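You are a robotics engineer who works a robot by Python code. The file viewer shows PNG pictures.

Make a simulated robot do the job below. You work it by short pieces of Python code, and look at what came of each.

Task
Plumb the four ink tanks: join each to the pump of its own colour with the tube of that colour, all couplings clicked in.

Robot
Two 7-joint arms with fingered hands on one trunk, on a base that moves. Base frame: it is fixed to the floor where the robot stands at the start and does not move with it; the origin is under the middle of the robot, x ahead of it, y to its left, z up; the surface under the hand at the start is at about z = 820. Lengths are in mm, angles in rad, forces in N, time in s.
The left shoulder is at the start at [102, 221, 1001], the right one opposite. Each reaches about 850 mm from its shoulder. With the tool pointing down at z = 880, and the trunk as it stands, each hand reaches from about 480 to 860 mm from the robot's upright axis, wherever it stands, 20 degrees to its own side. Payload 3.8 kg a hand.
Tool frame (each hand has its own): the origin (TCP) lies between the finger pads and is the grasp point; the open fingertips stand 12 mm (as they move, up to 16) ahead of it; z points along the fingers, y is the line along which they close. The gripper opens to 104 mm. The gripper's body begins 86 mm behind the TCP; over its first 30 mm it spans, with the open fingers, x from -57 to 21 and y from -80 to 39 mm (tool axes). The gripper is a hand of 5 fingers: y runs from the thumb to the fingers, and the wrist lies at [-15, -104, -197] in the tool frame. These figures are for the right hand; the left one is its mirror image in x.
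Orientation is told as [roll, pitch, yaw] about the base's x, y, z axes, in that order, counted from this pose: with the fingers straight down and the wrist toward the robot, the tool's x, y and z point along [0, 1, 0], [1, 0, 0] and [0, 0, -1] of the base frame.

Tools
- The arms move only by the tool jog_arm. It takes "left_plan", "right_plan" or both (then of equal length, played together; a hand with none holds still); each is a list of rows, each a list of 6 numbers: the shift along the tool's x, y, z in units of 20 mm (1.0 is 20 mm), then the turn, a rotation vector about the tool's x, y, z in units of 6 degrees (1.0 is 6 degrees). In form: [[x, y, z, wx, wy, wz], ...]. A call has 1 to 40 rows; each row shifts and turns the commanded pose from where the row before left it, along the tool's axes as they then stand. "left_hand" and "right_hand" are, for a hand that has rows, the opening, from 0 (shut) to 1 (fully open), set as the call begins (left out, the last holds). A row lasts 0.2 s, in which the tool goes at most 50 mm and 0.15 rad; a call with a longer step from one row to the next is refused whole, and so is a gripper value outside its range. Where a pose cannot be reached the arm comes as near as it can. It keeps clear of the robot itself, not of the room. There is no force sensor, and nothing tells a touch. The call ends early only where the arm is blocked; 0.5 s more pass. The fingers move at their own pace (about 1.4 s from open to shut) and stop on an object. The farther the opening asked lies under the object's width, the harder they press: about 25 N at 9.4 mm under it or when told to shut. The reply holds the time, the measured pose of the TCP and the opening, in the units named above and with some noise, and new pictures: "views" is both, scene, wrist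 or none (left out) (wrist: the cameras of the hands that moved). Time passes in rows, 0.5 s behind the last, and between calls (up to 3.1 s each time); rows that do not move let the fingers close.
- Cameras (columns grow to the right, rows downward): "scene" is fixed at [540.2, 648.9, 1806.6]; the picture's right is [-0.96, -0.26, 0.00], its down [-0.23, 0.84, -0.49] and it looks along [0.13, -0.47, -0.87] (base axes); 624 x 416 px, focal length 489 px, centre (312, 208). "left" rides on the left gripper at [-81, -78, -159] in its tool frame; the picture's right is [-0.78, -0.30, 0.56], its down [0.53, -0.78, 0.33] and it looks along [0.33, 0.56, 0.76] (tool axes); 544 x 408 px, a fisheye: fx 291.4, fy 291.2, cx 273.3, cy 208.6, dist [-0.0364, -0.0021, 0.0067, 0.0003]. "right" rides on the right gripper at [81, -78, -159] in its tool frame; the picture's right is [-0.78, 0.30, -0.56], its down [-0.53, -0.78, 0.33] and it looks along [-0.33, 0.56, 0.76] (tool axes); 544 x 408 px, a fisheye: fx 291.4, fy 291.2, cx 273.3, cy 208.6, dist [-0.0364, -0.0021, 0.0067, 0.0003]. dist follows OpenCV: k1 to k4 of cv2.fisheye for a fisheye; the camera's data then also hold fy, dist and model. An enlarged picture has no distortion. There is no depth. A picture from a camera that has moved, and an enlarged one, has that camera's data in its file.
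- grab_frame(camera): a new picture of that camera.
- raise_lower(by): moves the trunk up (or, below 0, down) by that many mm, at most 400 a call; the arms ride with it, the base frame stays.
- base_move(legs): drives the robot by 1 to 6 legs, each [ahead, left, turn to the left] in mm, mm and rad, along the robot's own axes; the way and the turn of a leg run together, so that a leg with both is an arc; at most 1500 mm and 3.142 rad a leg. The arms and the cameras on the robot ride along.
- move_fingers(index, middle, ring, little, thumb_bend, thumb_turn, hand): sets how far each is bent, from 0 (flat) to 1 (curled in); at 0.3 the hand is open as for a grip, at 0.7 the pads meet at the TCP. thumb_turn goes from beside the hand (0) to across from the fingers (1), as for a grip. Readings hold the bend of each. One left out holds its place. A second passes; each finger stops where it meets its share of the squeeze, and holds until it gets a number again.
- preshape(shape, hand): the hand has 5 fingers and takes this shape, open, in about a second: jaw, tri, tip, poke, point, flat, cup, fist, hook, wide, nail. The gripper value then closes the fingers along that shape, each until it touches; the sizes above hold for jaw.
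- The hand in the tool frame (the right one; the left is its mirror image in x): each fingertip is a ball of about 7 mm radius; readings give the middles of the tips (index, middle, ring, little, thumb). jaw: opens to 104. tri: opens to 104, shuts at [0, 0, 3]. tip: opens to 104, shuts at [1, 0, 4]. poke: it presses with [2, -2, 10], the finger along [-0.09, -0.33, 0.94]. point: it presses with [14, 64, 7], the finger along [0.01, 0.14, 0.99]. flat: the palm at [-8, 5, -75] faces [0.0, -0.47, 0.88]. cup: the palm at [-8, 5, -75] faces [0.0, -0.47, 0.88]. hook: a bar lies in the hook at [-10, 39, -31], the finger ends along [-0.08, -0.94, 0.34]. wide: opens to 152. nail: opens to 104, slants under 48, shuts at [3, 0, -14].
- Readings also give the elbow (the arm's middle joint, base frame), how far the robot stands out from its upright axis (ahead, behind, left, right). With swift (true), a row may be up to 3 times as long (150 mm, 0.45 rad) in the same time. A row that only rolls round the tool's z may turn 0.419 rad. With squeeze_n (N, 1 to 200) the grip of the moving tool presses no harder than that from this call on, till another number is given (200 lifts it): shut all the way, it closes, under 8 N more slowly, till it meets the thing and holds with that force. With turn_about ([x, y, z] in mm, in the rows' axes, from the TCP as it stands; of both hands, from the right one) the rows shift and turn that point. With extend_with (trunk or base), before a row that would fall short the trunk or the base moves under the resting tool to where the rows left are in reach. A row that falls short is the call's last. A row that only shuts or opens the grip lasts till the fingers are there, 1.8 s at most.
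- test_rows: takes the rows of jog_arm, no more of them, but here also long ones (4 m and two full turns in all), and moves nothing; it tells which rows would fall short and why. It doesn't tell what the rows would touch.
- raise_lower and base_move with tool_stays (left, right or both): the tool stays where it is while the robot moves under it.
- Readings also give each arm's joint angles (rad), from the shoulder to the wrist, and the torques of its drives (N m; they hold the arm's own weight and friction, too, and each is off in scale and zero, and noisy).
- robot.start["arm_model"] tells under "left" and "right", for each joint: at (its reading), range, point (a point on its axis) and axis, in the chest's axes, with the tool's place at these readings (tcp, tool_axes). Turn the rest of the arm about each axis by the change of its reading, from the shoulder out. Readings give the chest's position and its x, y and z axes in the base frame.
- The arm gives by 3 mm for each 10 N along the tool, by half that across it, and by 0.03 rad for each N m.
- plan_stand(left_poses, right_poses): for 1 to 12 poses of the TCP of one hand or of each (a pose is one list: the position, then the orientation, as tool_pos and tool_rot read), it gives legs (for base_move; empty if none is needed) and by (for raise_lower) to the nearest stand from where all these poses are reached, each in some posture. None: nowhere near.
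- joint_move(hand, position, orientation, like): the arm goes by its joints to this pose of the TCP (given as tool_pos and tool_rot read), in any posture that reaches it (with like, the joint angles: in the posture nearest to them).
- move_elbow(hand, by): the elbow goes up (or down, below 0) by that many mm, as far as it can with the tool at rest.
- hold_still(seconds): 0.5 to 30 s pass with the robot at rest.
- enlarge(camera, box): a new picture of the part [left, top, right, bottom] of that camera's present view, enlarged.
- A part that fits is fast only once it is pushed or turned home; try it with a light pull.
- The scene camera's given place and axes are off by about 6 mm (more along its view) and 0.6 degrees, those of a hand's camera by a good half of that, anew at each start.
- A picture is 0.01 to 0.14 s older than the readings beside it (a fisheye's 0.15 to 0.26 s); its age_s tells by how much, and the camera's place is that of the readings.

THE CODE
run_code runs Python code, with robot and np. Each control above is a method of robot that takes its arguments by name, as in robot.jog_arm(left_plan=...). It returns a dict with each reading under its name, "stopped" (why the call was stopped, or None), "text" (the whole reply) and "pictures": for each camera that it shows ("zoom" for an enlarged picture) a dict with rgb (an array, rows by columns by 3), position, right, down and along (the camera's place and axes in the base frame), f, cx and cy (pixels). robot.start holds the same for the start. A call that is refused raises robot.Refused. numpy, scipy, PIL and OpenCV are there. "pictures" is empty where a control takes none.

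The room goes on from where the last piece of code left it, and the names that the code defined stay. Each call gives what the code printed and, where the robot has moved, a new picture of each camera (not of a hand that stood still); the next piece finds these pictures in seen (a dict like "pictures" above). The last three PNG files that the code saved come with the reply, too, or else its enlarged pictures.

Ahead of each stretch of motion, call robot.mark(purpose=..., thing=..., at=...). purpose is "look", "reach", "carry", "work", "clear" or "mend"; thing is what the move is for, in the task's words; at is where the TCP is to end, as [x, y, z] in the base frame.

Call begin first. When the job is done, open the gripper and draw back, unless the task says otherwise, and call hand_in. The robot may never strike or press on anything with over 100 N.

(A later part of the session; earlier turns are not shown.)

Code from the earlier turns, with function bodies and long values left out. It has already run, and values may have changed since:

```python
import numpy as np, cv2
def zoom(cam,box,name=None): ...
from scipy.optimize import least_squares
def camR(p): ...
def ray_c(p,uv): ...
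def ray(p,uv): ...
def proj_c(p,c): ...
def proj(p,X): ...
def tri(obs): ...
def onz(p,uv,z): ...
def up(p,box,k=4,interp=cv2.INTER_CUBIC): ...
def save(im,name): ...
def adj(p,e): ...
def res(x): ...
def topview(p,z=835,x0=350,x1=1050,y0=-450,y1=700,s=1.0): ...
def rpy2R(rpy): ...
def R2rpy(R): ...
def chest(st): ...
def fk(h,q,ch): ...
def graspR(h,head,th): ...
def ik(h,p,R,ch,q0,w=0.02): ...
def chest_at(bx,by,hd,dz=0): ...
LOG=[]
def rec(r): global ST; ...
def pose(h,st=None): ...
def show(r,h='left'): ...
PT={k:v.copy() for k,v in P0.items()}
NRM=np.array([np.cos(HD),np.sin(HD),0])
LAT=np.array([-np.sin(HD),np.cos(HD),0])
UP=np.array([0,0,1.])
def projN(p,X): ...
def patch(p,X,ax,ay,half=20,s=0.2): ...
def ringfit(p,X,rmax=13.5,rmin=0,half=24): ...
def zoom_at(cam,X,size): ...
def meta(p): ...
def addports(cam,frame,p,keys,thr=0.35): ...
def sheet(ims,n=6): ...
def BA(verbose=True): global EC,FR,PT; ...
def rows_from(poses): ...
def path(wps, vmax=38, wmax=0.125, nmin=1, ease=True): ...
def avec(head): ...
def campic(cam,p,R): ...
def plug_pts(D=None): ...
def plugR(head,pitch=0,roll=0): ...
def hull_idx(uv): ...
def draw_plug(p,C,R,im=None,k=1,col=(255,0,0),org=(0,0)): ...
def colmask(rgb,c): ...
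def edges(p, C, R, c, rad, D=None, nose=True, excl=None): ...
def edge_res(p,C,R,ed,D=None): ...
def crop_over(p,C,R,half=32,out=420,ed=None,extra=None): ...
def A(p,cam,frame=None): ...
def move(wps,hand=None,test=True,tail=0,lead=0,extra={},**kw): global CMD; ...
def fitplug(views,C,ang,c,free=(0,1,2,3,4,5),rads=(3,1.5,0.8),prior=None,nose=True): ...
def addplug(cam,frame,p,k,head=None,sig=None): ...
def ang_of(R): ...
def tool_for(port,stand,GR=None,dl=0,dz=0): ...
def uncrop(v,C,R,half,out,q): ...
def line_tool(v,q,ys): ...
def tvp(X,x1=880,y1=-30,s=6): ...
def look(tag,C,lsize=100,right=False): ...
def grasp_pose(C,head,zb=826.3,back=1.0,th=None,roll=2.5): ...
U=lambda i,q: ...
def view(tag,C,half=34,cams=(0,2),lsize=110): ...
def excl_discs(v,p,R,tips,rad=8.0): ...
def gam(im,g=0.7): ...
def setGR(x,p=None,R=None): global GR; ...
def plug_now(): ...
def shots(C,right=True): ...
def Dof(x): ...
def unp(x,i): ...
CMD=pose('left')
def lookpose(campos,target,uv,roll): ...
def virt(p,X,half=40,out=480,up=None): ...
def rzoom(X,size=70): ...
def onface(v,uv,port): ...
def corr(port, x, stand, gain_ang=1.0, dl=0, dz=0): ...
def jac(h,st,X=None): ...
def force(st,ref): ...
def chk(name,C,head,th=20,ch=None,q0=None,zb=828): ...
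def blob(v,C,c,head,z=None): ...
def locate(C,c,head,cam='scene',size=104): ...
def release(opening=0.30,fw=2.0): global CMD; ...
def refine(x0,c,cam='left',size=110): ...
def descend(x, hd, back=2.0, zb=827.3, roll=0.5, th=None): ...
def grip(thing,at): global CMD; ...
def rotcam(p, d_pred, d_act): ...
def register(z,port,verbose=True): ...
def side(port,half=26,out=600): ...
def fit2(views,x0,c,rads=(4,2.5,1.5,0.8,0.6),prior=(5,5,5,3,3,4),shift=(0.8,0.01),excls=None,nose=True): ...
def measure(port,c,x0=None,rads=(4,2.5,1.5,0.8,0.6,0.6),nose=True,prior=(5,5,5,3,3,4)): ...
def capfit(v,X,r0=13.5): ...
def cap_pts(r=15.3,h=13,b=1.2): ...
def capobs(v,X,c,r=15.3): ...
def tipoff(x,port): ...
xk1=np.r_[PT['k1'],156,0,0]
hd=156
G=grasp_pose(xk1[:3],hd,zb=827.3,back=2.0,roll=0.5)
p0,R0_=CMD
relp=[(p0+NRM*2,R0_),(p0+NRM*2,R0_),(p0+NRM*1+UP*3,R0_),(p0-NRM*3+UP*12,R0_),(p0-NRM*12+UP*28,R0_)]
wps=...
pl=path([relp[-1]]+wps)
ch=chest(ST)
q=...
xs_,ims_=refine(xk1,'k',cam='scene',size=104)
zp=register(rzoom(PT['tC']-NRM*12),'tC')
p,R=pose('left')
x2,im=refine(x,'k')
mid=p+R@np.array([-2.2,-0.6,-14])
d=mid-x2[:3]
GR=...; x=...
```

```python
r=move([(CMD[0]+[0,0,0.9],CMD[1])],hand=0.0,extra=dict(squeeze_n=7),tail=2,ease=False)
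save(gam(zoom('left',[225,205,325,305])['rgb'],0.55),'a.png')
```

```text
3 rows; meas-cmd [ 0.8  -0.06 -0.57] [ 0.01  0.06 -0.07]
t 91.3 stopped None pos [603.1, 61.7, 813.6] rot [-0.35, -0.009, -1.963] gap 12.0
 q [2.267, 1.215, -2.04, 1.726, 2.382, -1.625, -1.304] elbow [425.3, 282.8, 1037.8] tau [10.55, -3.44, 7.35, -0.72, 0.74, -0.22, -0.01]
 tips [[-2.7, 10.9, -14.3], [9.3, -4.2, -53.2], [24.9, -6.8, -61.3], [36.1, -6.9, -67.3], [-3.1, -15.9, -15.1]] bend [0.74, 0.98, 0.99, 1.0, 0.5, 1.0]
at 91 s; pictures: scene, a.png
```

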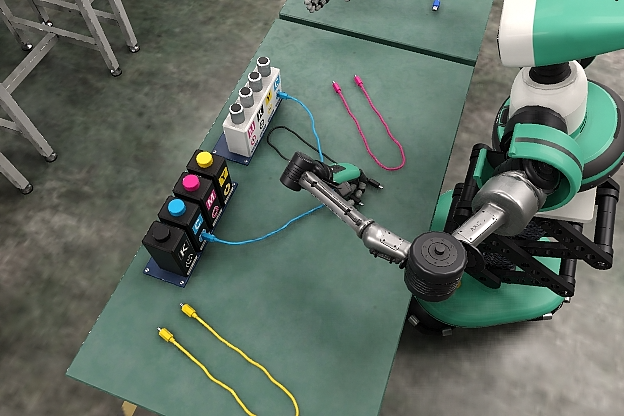

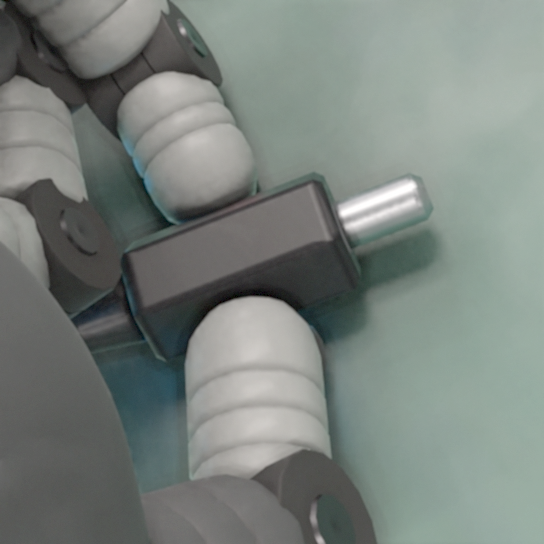

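```python
def lift(thing,at):
    robot.mark(purpose='carry',thing=thing,at=[float(v) for v in at])
    r=move([(CMD[0]+[0,0,16],CMD[1])],vmax=8,ease=False)
    r=move([(CMD[0]+[0,0,16],CMD[1])],vmax=6,hand=0.0,extra=dict(squeeze_n=25))
def inhand(c):
    global GR
    GR=dict(C=np.array([-2.0,-2.3,-9.5]),R=graspR('left',0,12).T@plugR(1,0,-2)); x0=plug_now()
    x,ims=fit2([A(zoom_at('left',x0[:3],100),'left')],x0,c,rads=(4,2,1,0.6),prior=(3,3,0.3,2,1,3)); setGR(x); save(gam(np.hstack(ims),0.55),'a.png'); return x
lift('black tube to the black tank',PT['tK']-NRM*40); x=inhand('k')
Gp=tool_for('tK',22)
wps=[(np.array([595,130,885.]),graspR('left',175,20)),(np.array([630,250,930.]),graspR('left',225,20)),(np.array([720,330,940.]),graspR('left',295,18)),(np.array([805,345,900.]),graspR('left',345,14)),Gp]
pl=path([CMD]+wps); print(len(pl),robot.test_rows(left_plan=rows_from(pl))['text'])
```

```text
3 rows; meas-cmd [-0.5   0.24 -0.97] [ 0.01  0.06 -0.07]
t 92.4 stopped None pos [601.8, 62.0, 829.2] rot [-0.35, -0.009, -1.963] gap 12.0
 q [2.286, 1.223, -2.016, 1.73, 2.393, -1.656, -1.279] elbow [427.9, 281.7, 1038.5] tau [10.62, -3.93, 7.72, -1.05, 0.87, -0.34, -0.01]
 tips [[-2.7, 10.9, -14.3], [8.7, -3.5, -54.9], [24.9, -5.7, -62.1], [36.1, -5.8, -66.6], [-3.1, -15.9, -15.1]] bend [0.74, 0.98, 0.99, 1.0, 0.5, 1.0]
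5 rows; meas-cmd [ 0.3   0.84 -0.07] [ 0.01  0.06 -0.07]
t 93.9 stopped None pos [602.6, 62.6, 846.1] rot [-0.35, -0.009, -1.963] gap 7.3
 q [2.304, 1.222, -1.993, 1.724, 2.409, -1.688, -1.253] elbow [427.6, 281.3, 1041.0] tau [10.51, -3.76, 8.13, -1.14, 0.88, -0.32, 0.02]
 tips [[-3.6, 10.3, -13.0], [8.2, -2.5, -58.3], [25.8, -3.9, -64.7], [36.9, -6.6, -69.9], [-2.9, -13.7, -15.1]] bend [0.74, 1.0, 1.0, 1.0, 0.5, 1.0]
in hand: C [-2.91 -2.24 -9.15] tip [-26.51  -2.84  -4.05] theta_eff 12.2 yaw -1.4
31 every row is in reach
left fingertips at the last pose, as now bent (base frame): [[857.0, 341.0, 870.0], [835.0, 329.0, 912.0], [816.0, 329.0, 915.0], [804.0, 327.0, 917.0], [854.0, 317.0, 872.0]]
at 94 s; pictures: scene, left, a.png
```

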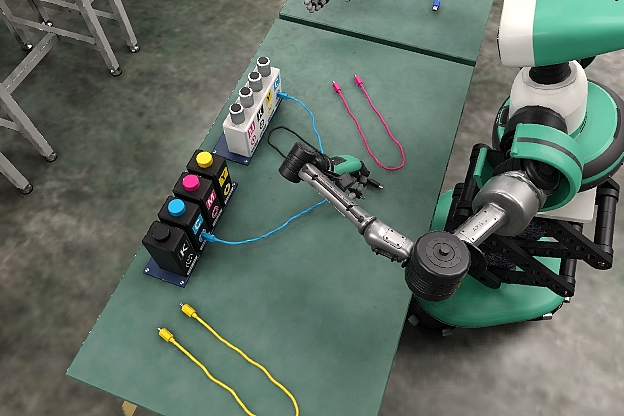

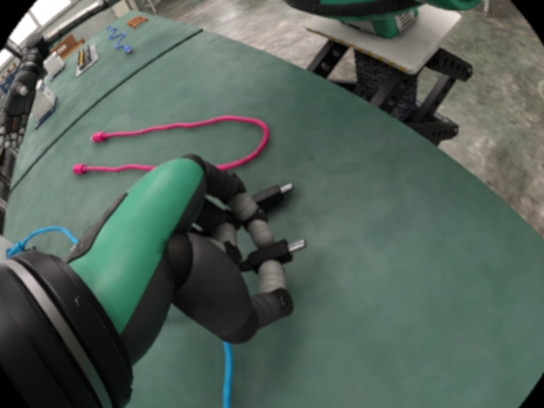

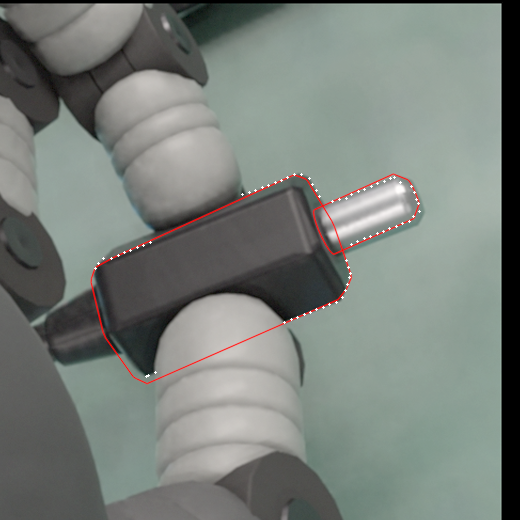

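```python
r=move(wps[:3],wmax=0.125)
```

```text
21 rows; meas-cmd [ 0.7  1.  -0.3] [-0.32  0.17  0.15]
t 98.6 stopped None pos [720.7, 331.0, 939.7] rot [-0.318, 0.005, 0.439] gap 6.9
 q [2.463, 1.74, -1.693, 1.635, 1.482, -1.3, 0.532] elbow [295.5, 323.4, 987.4] tau [6.02, -7.76, 8.36, 0.61, 0.07, 0.62, -0.04]
 tips [[-3.6, 10.3, -13.0], [9.1, -2.0, -58.8], [25.8, -3.9, -64.7], [36.9, -6.6, -69.9], [-3.8, -14.0, -15.1]] bend [0.74, 1.0, 1.0, 1.0, 0.5, 1.0]
at 99 s; pictures: scene, left
```

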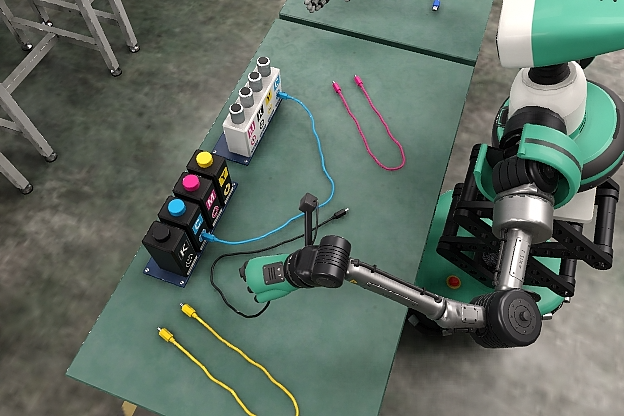

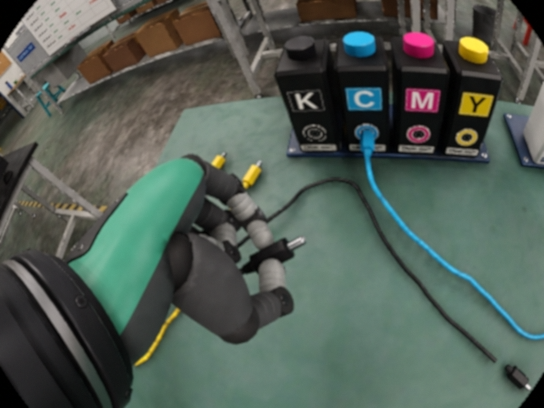

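```python
pz_=zoom('left',[285,25,505,165]); ims=addports('left',22,pz_,['tK','tM','tY']); BA()
zk=zoom('left',[465,329,544,408]); zs=zoom('scene',[290,180,394,249])
save(sheet(ims,3),'b.png'); save(gam(np.hstack([cv2.resize(zk['rgb'],(416,416)),zs['rgb']])),'a.png')
S=A(robot.grab_frame(camera='scene')['pictures']['scene'],'scene'); save(topview(S,z=824,x0=450,y0=-250,y1=600),'c.png')
```

```text
cost 31.268687242519665 n 132 zport,zplug [867.36 826.57] [1.15 1.22]
scene [-2.19  2.19 -1.87] [ 0.34 -0.3  -0.23]
right [3.73 3.91 3.68] [ 0.22  0.09 -0.09]
left [ 0.89  1.1  -0.05] [-0.06  0.01 -0.44]
tK [901.27 324.58 867.37]; tC [896.43 262.84 867.38]; tM [891.86 201.05 867.36]; tY [887.1  139.24 867.36]; pM [875.64  -9.33 867.35]; pK [871.57 -61.15 867.38]; pY [ 867.61 -113.03  867.35]; pC [ 863.6  -164.89  867.32]; y1 [899.04 474.62 826.6 ]; y2 [874.9  415.21 826.59]; c1 [798.37 374.75 826.33]; k1 [605.23  63.33 826.49]; k2 [580.3    4.46 826.5 ]; m1 [ 732.05 -265.97  826.55]; m2 [ 681.23 -304.56  826.56]; c2 [824.55 316.38 826.39]; 
outliers [('left', 0, 'k1t', np.float64(2.2)), ('right', 0, 'ftC', np.float64(1.7)), ('left', 0, 'k2t', np.float64(1.5)), ('left', 0, 'ftC', np.float64(1.2)), ('left', 2, 'c2', np.float64(1.1))]
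frames {('right', 0): ([0.6, -0.0, 0.2], [0.08, 0.04, -0.04]), ('right', 1): ([-0.3, -0.1, -0.0], [0.02, -0.05, -0.01]), ('right', 2): ([0.1, -0.2, 0.1], [0.03, 0.05, 0.04]), ('right', 20): ([-0.1, 0.7, -0.1], [-0.09, -0.02, -0.01])}
at 99 s; pictures: b.png, a.png, c.png
```

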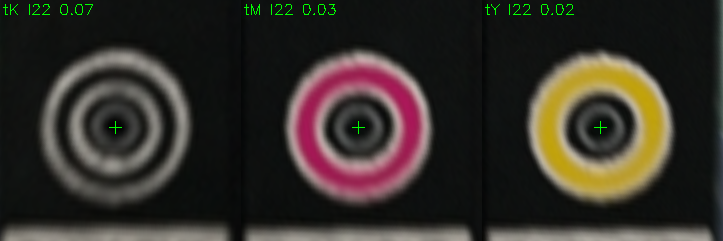

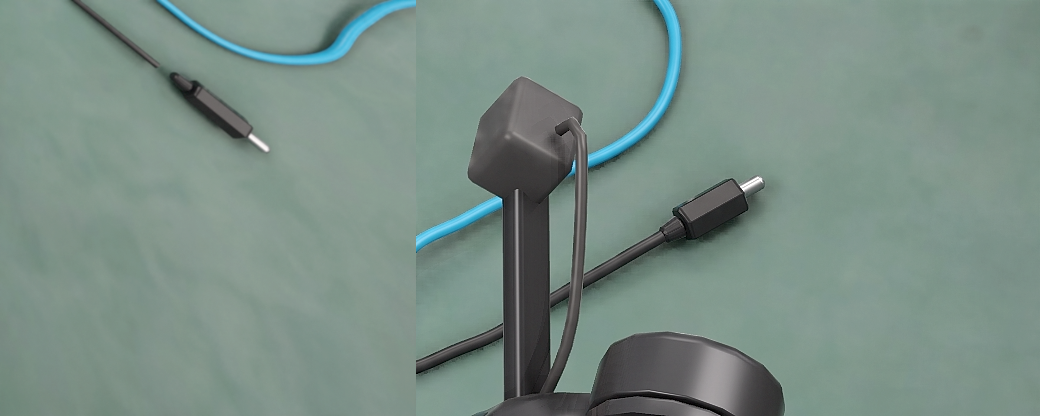

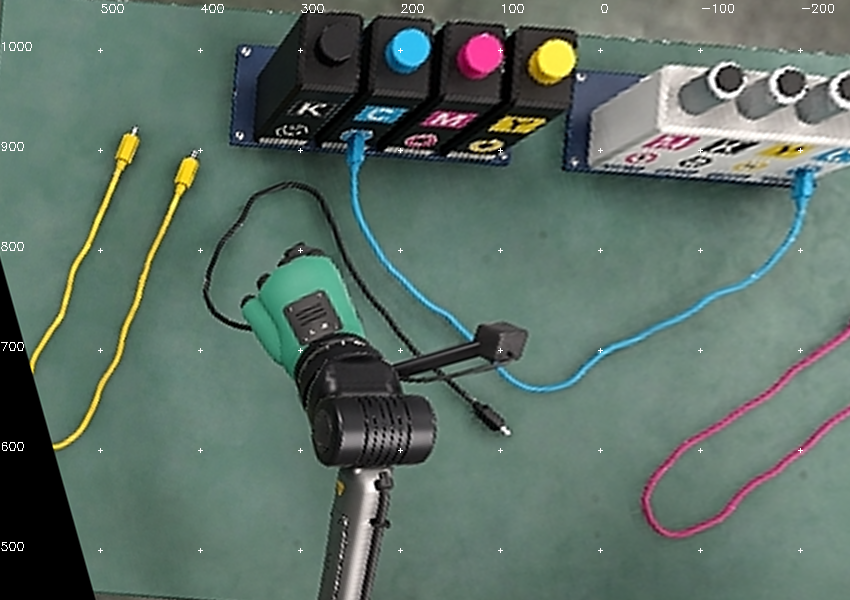

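```python
Gp=tool_for('tK',22)
r=move([wps[3],Gp],vmax=24); REF=ST
x,V=measure('tK','k')
```

```text
12 rows; meas-cmd [ 0.4  -1.12 -1.71] [-0.14  0.18 -0.03]
t 101.4 stopped None pos [854.9, 329.6, 856.1] rot [-0.21, 0.001, 1.512] gap 6.9
 q [2.199, 1.073, -1.897, 1.164, 1.059, -1.471, 1.785] elbow [464.8, 254.3, 1040.9] tau [13.6, -3.08, 7.04, -0.59, -0.79, 0.09, 0.0]
 tips [[-3.6, 10.3, -13.0], [9.1, -2.0, -58.8], [25.8, -3.9, -64.7], [36.9, -6.6, -69.9], [-3.8, -14.0, -15.1]] bend [0.74, 1.0, 1.0, 1.0, 0.5, 1.0]
registered -3.06 -3.53 mm, ncc 0.92
[855.05 331.07 860.68  -4.66   8.35  -0.19   0.    -0.    -0.16   0.  ]
in hand: C [-1.01  1.47 -4.46] tip [-25.11   0.93  -2.92] theta_eff 3.7 yaw -1.3
tip-port (n,l,z) [-22.71   2.67  -3.19] dyaw 0.1 pitch 8.4
at 101 s; pictures: scene, left, a.png
```

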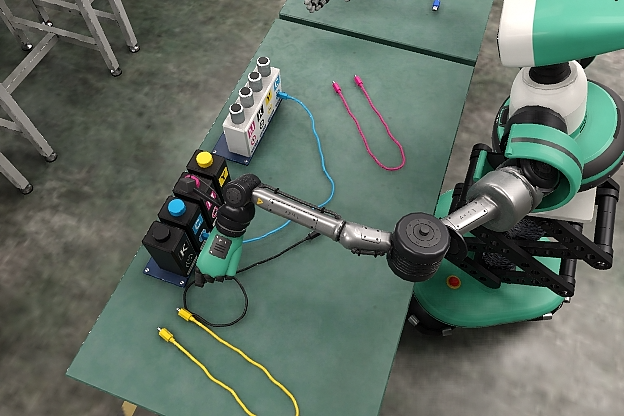

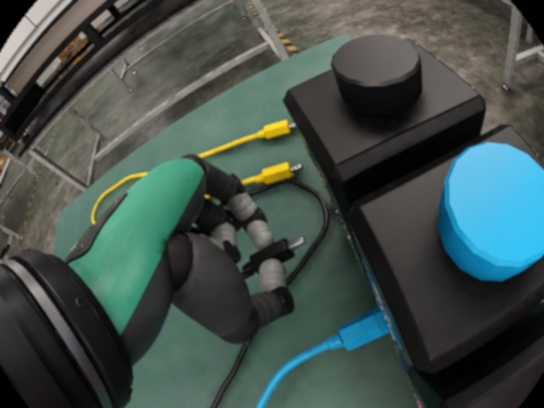

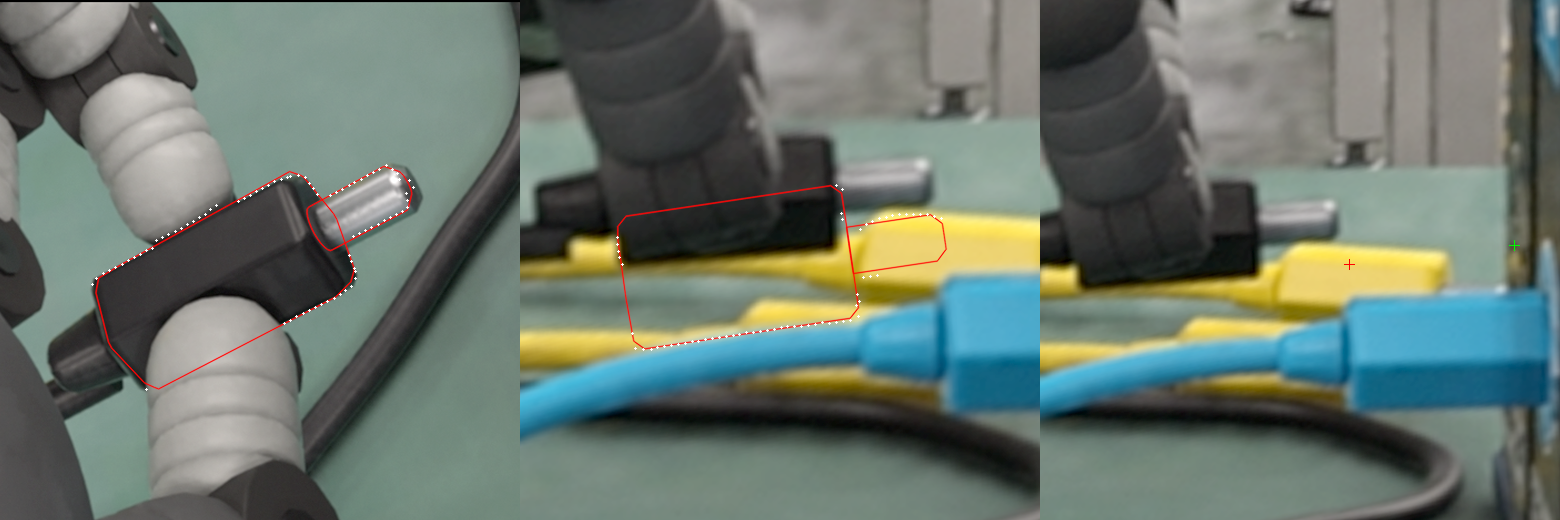

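```python
GR=dict(C=np.array([-2.9,-2.24,-9.5]),R=graspR('left',0,12).T@plugR(-1,0,-2))
x,V=measure('tK','k',prior=(4,4,4,2,2,4))
print(robot.grab_frame(camera='left')['pictures']['left']['position'],V[0]['position'])
```

```text
registered -3.05 -3.52 mm, ncc 0.92
[855.39 330.78 861.23  -1.27   1.27  -1.3   -0.    -0.     0.04   0.  ]
in hand: C [-1.48  1.21 -4.93] tip [-25.19   2.09  -0.42] theta_eff 10.8 yaw 2.1
tip-port (n,l,z) [-22.14   3.84  -5.61] dyaw 3.5 pitch 1.3
[ 896.3  249.  1029.2] [ 896.52  247.83 1028.42]
at 101 s; pictures: a.png
```

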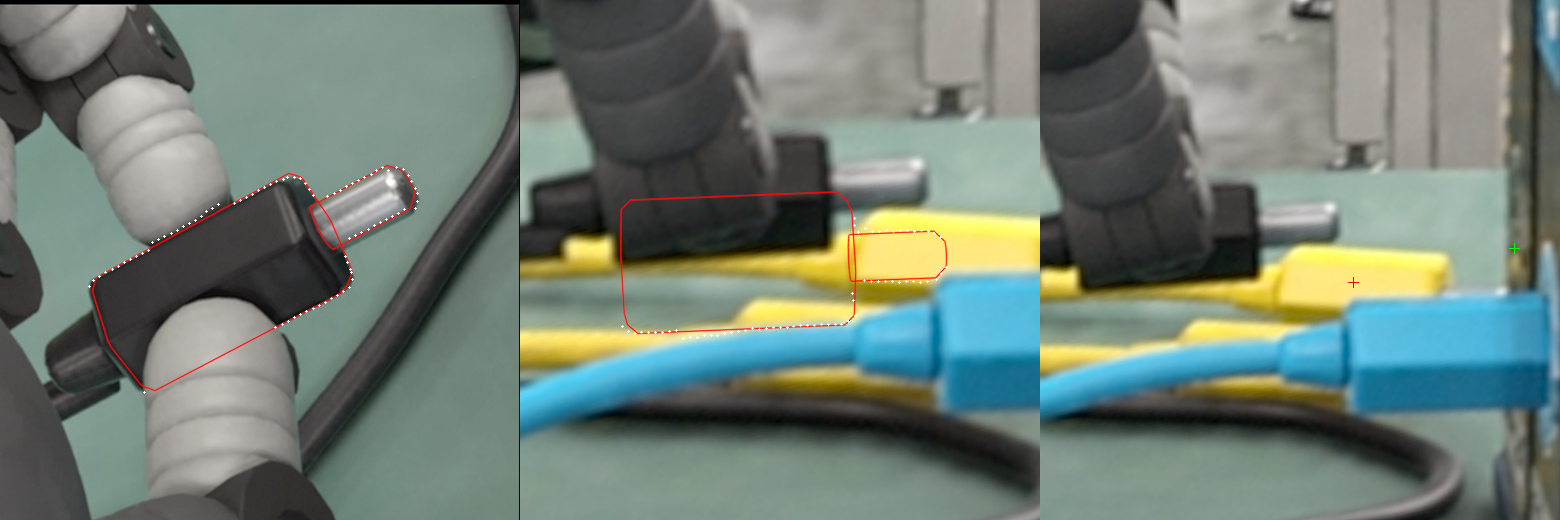

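```python
r=rec(robot.hold_still(seconds=0.5)); show(r); REF=ST
GR=dict(C=np.array([-2.9,-2.24,-9.5]),R=graspR('left',0,12).T@plugR(-1,0,-2))
x,V=measure('tK','k',rads=(3,2,1.5,0.8,0.6,0.6),prior=(4,4,4,2,2,4))
```

```text
t 101.9 stopped None pos [854.8, 329.6, 856.5] rot [-0.212, 0.001, 1.51] gap 6.9
 q [2.201, 1.075, -1.897, 1.168, 1.058, -1.471, 1.787] elbow [464.8, 254.3, 1040.9] tau [13.94, -3.01, 7.03, -0.64, -0.78, 0.03, -0.04]
 tips [[-3.6, 10.3, -13.0], [9.1, -2.0, -58.8], [25.8, -3.9, -64.7], [36.9, -6.6, -69.9], [-3.8, -14.0, -15.1]] bend [0.74, 1.0, 1.0, 1.0, 0.5, 1.0]
registered -2.35 -2.78 mm, ncc 0.92
[854.91 328.7  866.5   -2.48   2.55  -6.15  -0.     0.     0.99  -0.  ]
in hand: C [-2.26 -0.9  -9.74] tip [-26.07  -0.48  -5.72] theta_eff 9.6 yaw 1.0
tip-port (n,l,z) [-22.44   1.22   0.21] dyaw 2.3 pitch 2.5
at 102 s; pictures: scene, a.png
```

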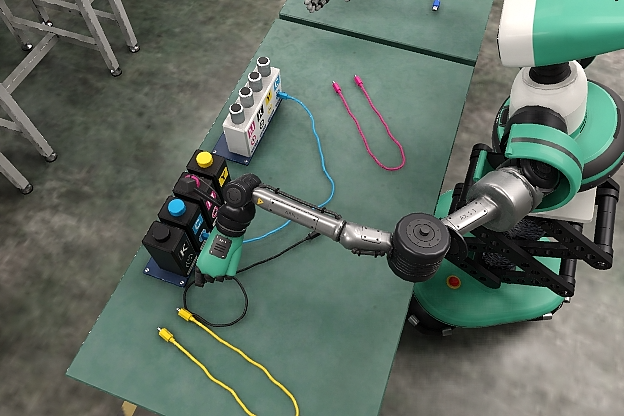

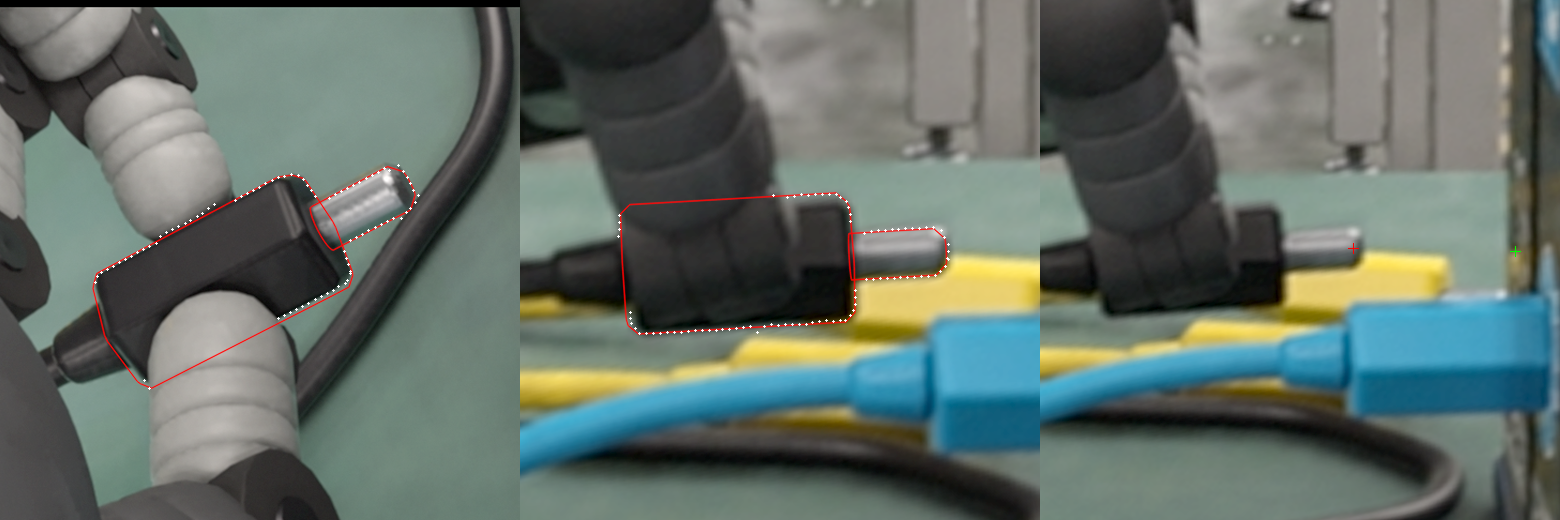

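```python
def approach(port,x,thing,gain=0.7,dl=0.0):
    global REF
    G1=corr(port,x,11,gain,dl=dl); G2=corr(port,x,4.0,gain,dl=dl)
    robot.mark(purpose='carry',thing=thing,at=[float(v) for v in G2[0]])
    r=move([G1,G2],vmax=7,tail=1); REF=ST
    return side(port)
vr=approach('tK',x,'black coupling to the black tank port')
```

```text
5 rows; meas-cmd [ 1.89  0.52 -0.07] [-0.13 -0.12  0.3 ]
t 103.0 stopped None pos [874.4, 329.2, 858.3] rot [-0.184, 0.0, 1.49] gap 6.9
 q [2.169, 0.984, -1.881, 1.023, 1.082, -1.447, 1.707] elbow [484.3, 238.8, 1043.2] tau [14.11, -2.94, 6.34, -1.4, -0.84, 0.13, 0.0]
 tips [[-3.6, 10.3, -13.0], [9.1, -2.0, -58.8], [25.8, -3.9, -64.7], [36.9, -6.6, -69.9], [-3.8, -14.0, -15.1]] bend [0.74, 1.0, 1.0, 1.0, 0.5, 1.0]
registered -2.42 -3.04 mm, ncc 0.92
pred tip-port (n,l,z) [-2.58  1.95  1.32] ang [-3.63  0.94] F [0. 0. 0.]
at 103 s; pictures: scene, left, a.png
```

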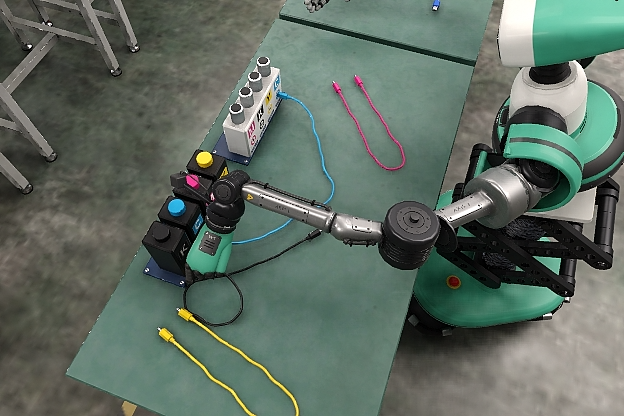

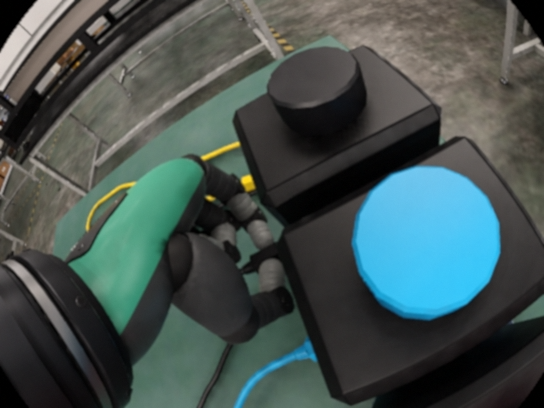

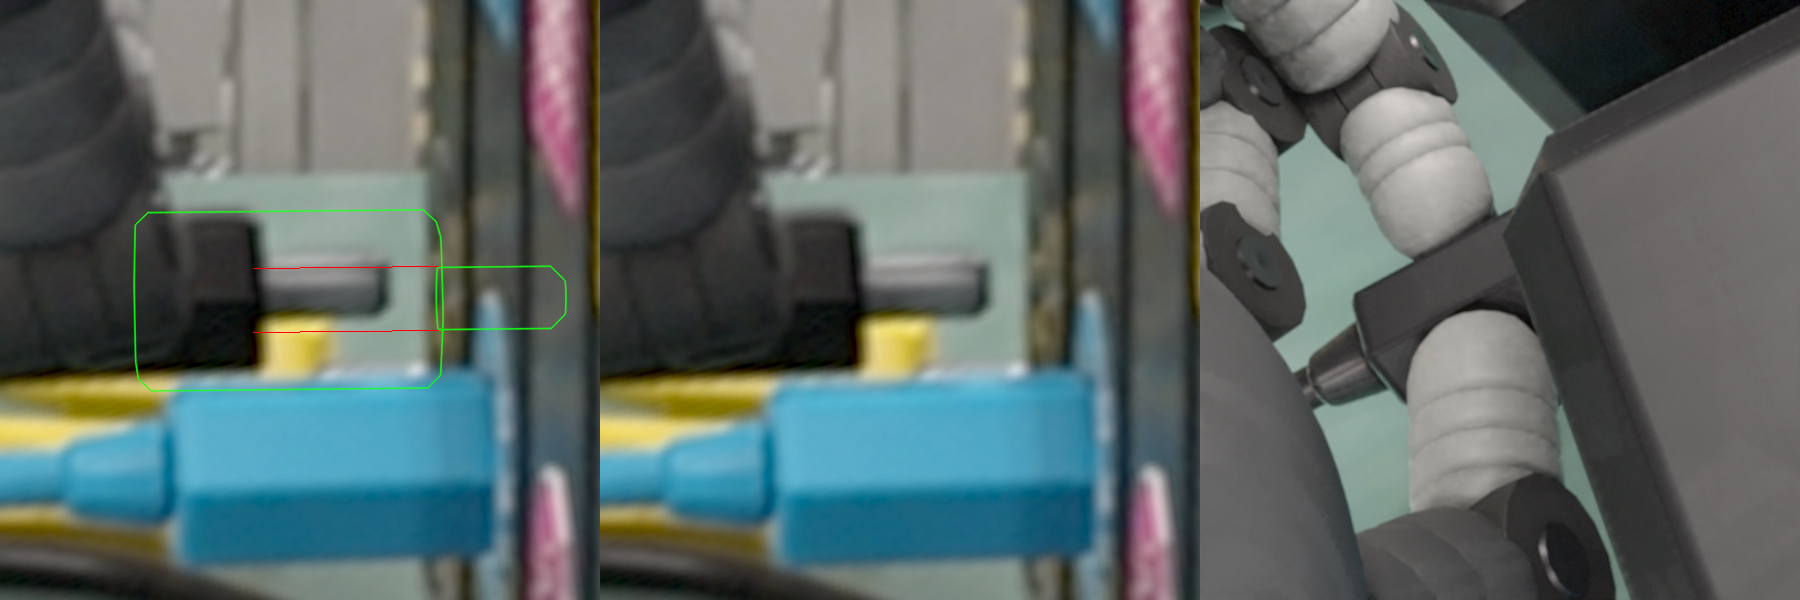

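```python
def capcheck(k,c):
    v=A(robot.grab_frame(camera='left')['pictures']['left'],'left'); X=PT[k]
    im,g=patch(v,X,-LAT,-NRM,half=24,s=0.1); m=cv2.GaussianBlur(colmask(im,c),(0,0),1.5); s=0.1
    # rim of the cap's top where it is the silhouette (side away from the camera), by rays from the middle
    d=X-v['position']; dd=np.array([-d@LAT,-d@NRM]); hz=np.linalg.norm(dd); pts=[]
    for a in np.linspace(0,2*np.pi,96,endpoint=False):
        u=np.array([np.cos(a),np.sin(a)])
        if u@dd+14.5<3: continue
        rr=np.arange(9,21,0.05); P_=((rr[:,None]*u-g[0])/s).astype('f4'); vv=cv2.remap(m,P_[None,:,0],P_[None,:,1],cv2.INTER_LINEAR)[0]
        i=np.argmax(vv<0.5)
        if i>0: pts.append(rr[i]*u)
    pts=np.array(pts); o=least_squares(lambda z:np.linalg.norm(pts-z[:2],axis=1)-z[2],[0,0,14.5],loss='cauchy',f_scale=0.2)
    print('cap seen off by (n,l)',round(-o.x[1],2),round(-o.x[0],2),'radius',round(o.x[2],2),len(pts),'camera to cap (n,l,z)',np.array([d@NRM,d@LAT,d[2]]))
    for q in pts: cv2.circle(im,tuple(np.round((q-g[0])/s).astype(int)),1,(255,0,0),-1)
    return im
save(capcheck('ftC','c'),'b.png')
print([ (l['left_tool_pos'],l['clock']) for l in LOG[-3:]], np.array([(PT['ftC']-PT['tC'])@v for v in (NRM,LAT,UP)]),np.array([(PT['ftM']-PT['tM'])@v for v in (NRM,LAT,UP)]),np.array([(PT['ftY']-PT['tY'])@v for v in (NRM,LAT,UP)]))
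```

```text
cap seen off by (n,l) 0.01 -0.27 radius 15.8 66 camera to cap (n,l,z) [ 14.28  15.57 -54.58]
[([854.9, 329.6, 856.1], 101.4), ([854.8, 329.6, 856.5], 101.9), ([874.4, 329.2, 858.3], 103.0)] [ 35.46   0.37 106.85] [ 35.51   0.02 106.51] [ 35.51   0.12 106.98]
at 103 s; pictures: b.png
```

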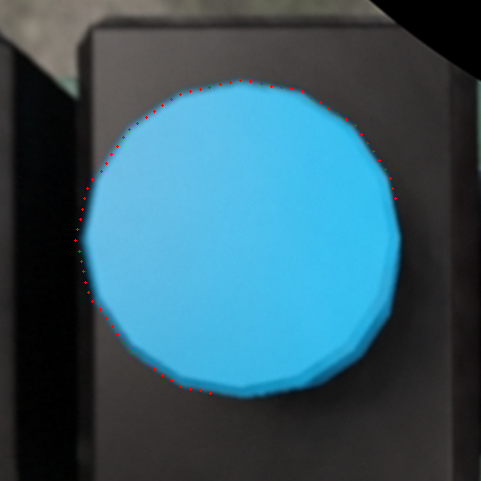

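```python
r=move([(CMD[0]+NRM*1.0-LAT*1.8-UP*0.9,CMD[1])],vmax=3,ease=False,tail=1); REF=ST
vr=side('tK')
```

```text
2 rows; meas-cmd [ 0.34  0.2  -1.27] [-0.02 -0.24  0.3 ]
t 103.5 stopped None pos [873.7, 327.0, 856.2] rot [-0.186, -0.002, 1.49] gap 6.9
 q [2.164, 0.983, -1.881, 1.025, 1.08, -1.445, 1.714] elbow [487.9, 235.9, 1044.0] tau [14.21, -3.33, 6.37, -0.74, -0.86, 0.1, 0.03]
 tips [[-3.6, 10.3, -13.0], [9.1, -2.0, -58.8], [25.8, -3.9, -64.7], [36.9, -6.6, -69.9], [-3.8, -14.0, -15.1]] bend [0.74, 1.0, 1.0, 1.0, 0.5, 1.0]
registered -2.32 -2.84 mm, ncc 0.91
pred tip-port (n,l,z) [-3.11 -0.32 -0.73] ang [-3.63  1.06] F [0. 0. 0.]
at 104 s; pictures: scene, a.png
```

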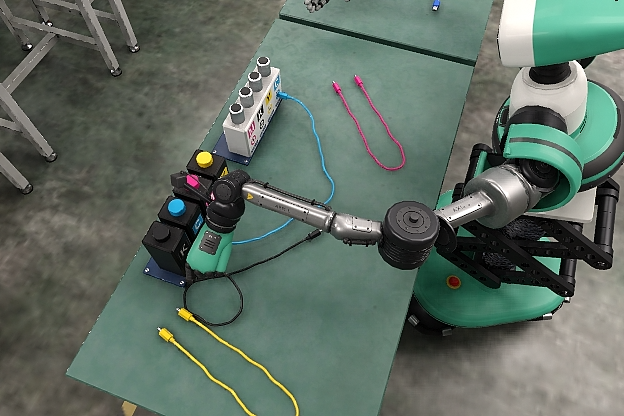

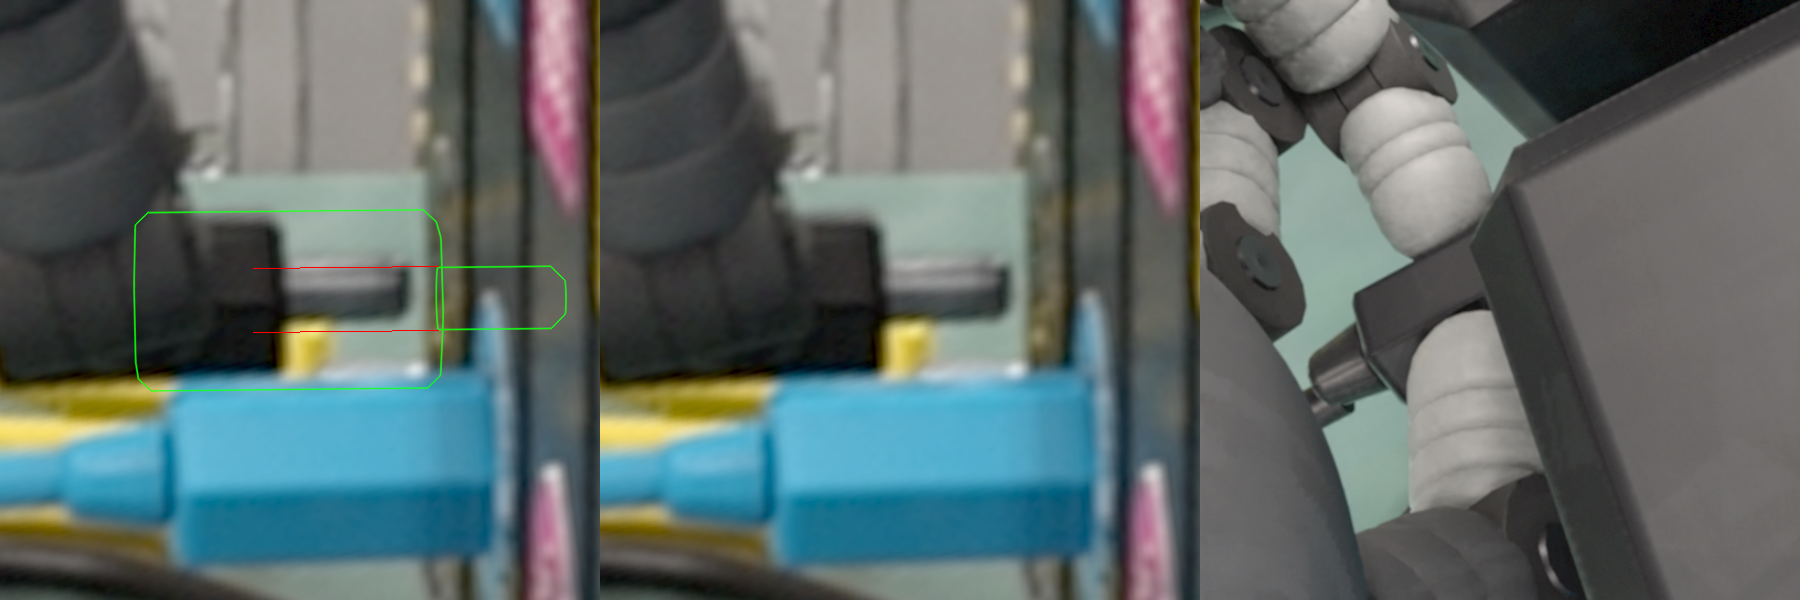

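```python
robot.mark(purpose='work',thing='black coupling into the black tank port',at=[float(v) for v in CMD[0]+NRM*17])
r=move([(CMD[0]+NRM*8+UP*0.2+LAT*0.2,CMD[1])],vmax=3.5,tail=1)
vr=side('tK')
```

```text
5 rows; meas-cmd [-0.25  1.46  0.13] [-0.14 -0.23  0.3 ]
t 104.9 stopped None pos [881.1, 327.8, 857.8] rot [-0.186, 0.0, 1.49] gap 6.6
 q [2.15, 0.948, -1.874, 0.967, 1.087, -1.435, 1.695] elbow [493.0, 230.8, 1039.9] tau [15.32, -4.57, 6.55, -0.52, -0.63, 0.59, 0.06]
 tips [[-3.6, 10.3, -13.0], [9.1, -2.0, -58.8], [25.8, -3.9, -64.7], [36.9, -6.6, -69.9], [-1.9, -13.3, -15.0]] bend [0.74, 1.0, 1.0, 1.0, 0.5, 1.0]
registered -1.79 -2.85 mm, ncc 0.91
pred tip-port (n,l,z) [4.19 1.11 0.87] ang [-3.63  1.06] F [ 1.95 -0.99  0.23]
at 105 s; pictures: scene, left, a.png
```

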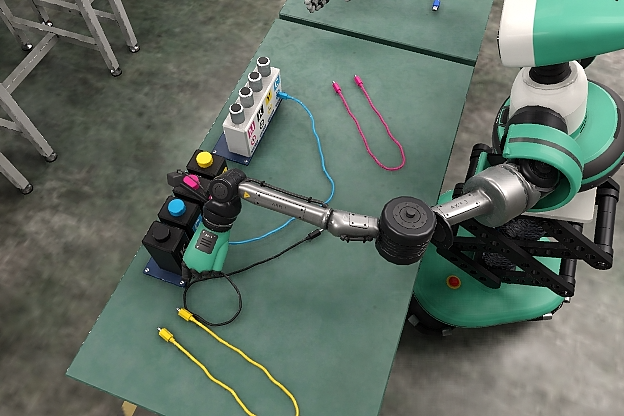

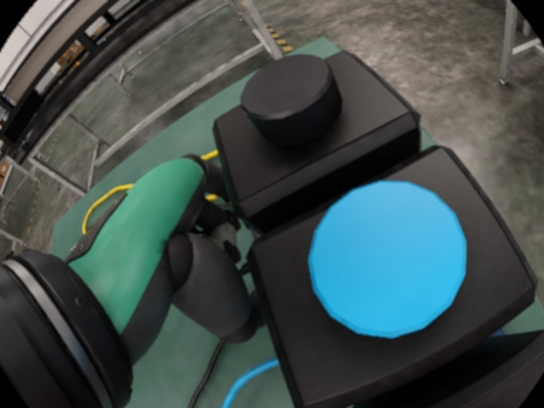

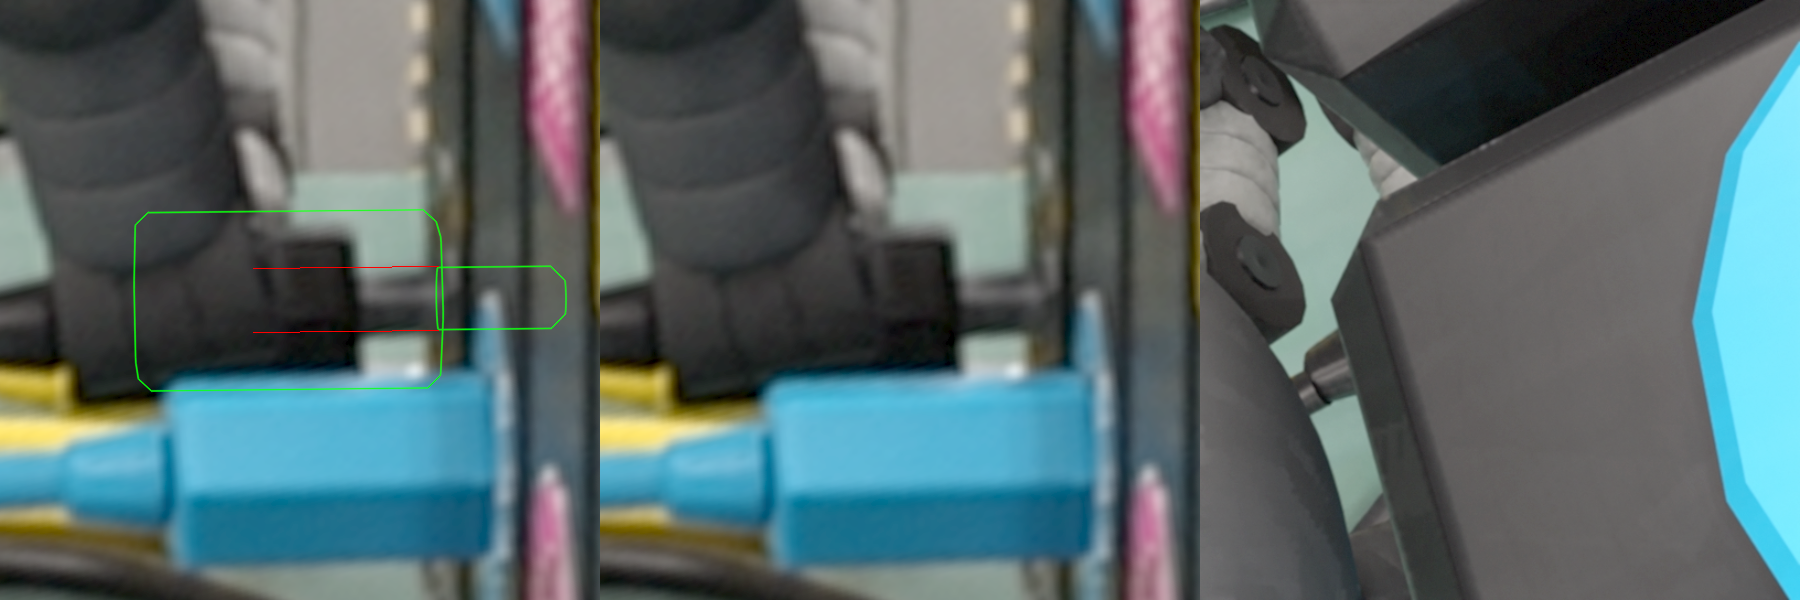

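```python
r=move([(CMD[0]+NRM*13+UP*0.3,CMD[1])],vmax=3.5,tail=1)
vr=side('tK')
```

```text
7 rows; meas-cmd [-4.7   1.74  0.33] [ 0.04 -0.24  0.47]
t 106.4 stopped None pos [889.6, 327.0, 858.3] rot [-0.186, -0.003, 1.493] gap 5.6
 q [2.155, 0.89, -1.909, 0.88, 1.126, -1.41, 1.672] elbow [504.2, 218.9, 1042.0] tau [16.96, -6.51, 7.41, -0.54, -1.11, 2.77, 0.44]
 tips [[-3.6, 10.3, -13.0], [9.1, -2.0, -58.8], [25.8, -3.9, -64.7], [36.9, -6.6, -69.9], [-0.9, -13.1, -14.1]] bend [0.74, 1.0, 1.0, 1.0, 0.5, 1.0]
registered -0.96 -1.15 mm, ncc 0.88
pred tip-port (n,l,z) [12.73  1.06  1.37] ang [-3.46  1.06] F [12.5   2.02 -0.03]
at 106 s; pictures: scene, left, a.png
```

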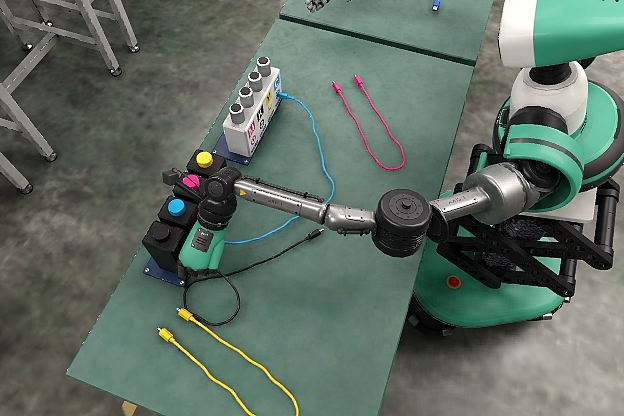

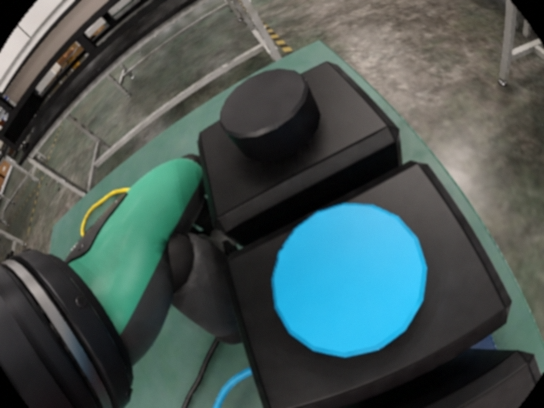

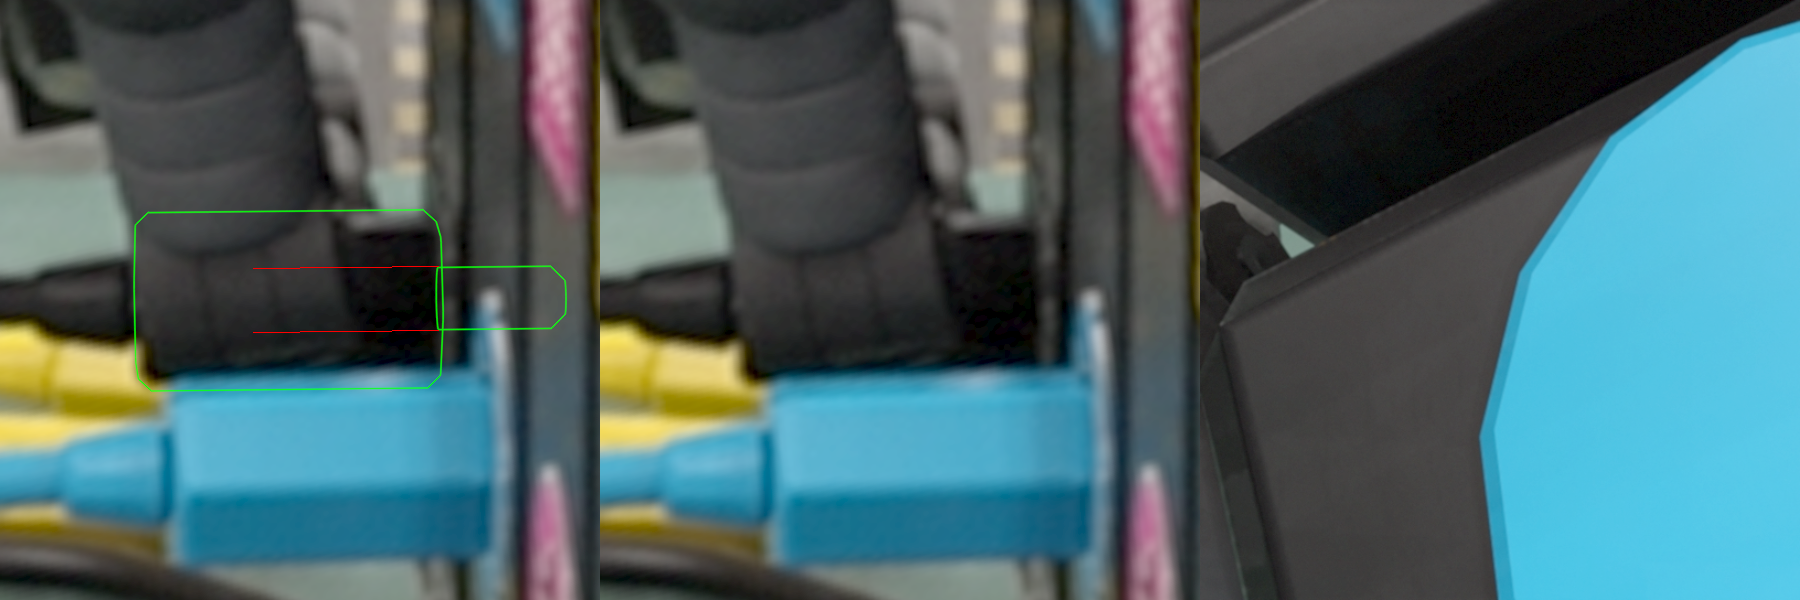

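```python
r=move([(CMD[0]-NRM*8.5,CMD[1])],vmax=4.5,ease=False,tail=1)
vr=side('tK')
xk2,im=locate((315,234),'k',-135); save(gam(im),'b.png')
S=A(robot.grab_frame(camera='scene')['pictures']['scene'],'scene'); save(topview(S,z=824,x0=450,y0=-350,y1=600),'c.png')
```

```text
3 rows; meas-cmd [ 1.97 -0.46  0.63] [-0.06  0.05 -0.33]
t 107.3 stopped None pos [887.8, 325.5, 858.6] rot [-0.181, -0.001, 1.479] gap 5.8
 q [2.168, 0.918, -1.906, 0.923, 1.119, -1.421, 1.672] elbow [499.5, 221.9, 1042.4] tau [13.72, -2.74, 5.22, -1.24, -0.28, -0.75, -0.17]
 tips [[-3.6, 10.3, -13.0], [9.1, -2.0, -58.8], [25.8, -3.9, -64.7], [36.9, -6.6, -69.9], [-2.8, -13.1, -15.1]] bend [0.74, 1.0, 1.0, 1.0, 0.5, 1.0]
registered -3.66 -3.09 mm, ncc 0.89
pred tip-port (n,l,z) [11.11 -0.91  1.55] ang [-4.26  0.77] F [-4.08 -1.52 -1.39]
plug [ 671.69  176.67  826.6  -132.2     0.      0.  ]
at 107 s; pictures: scene, a.png, b.png, c.png
```

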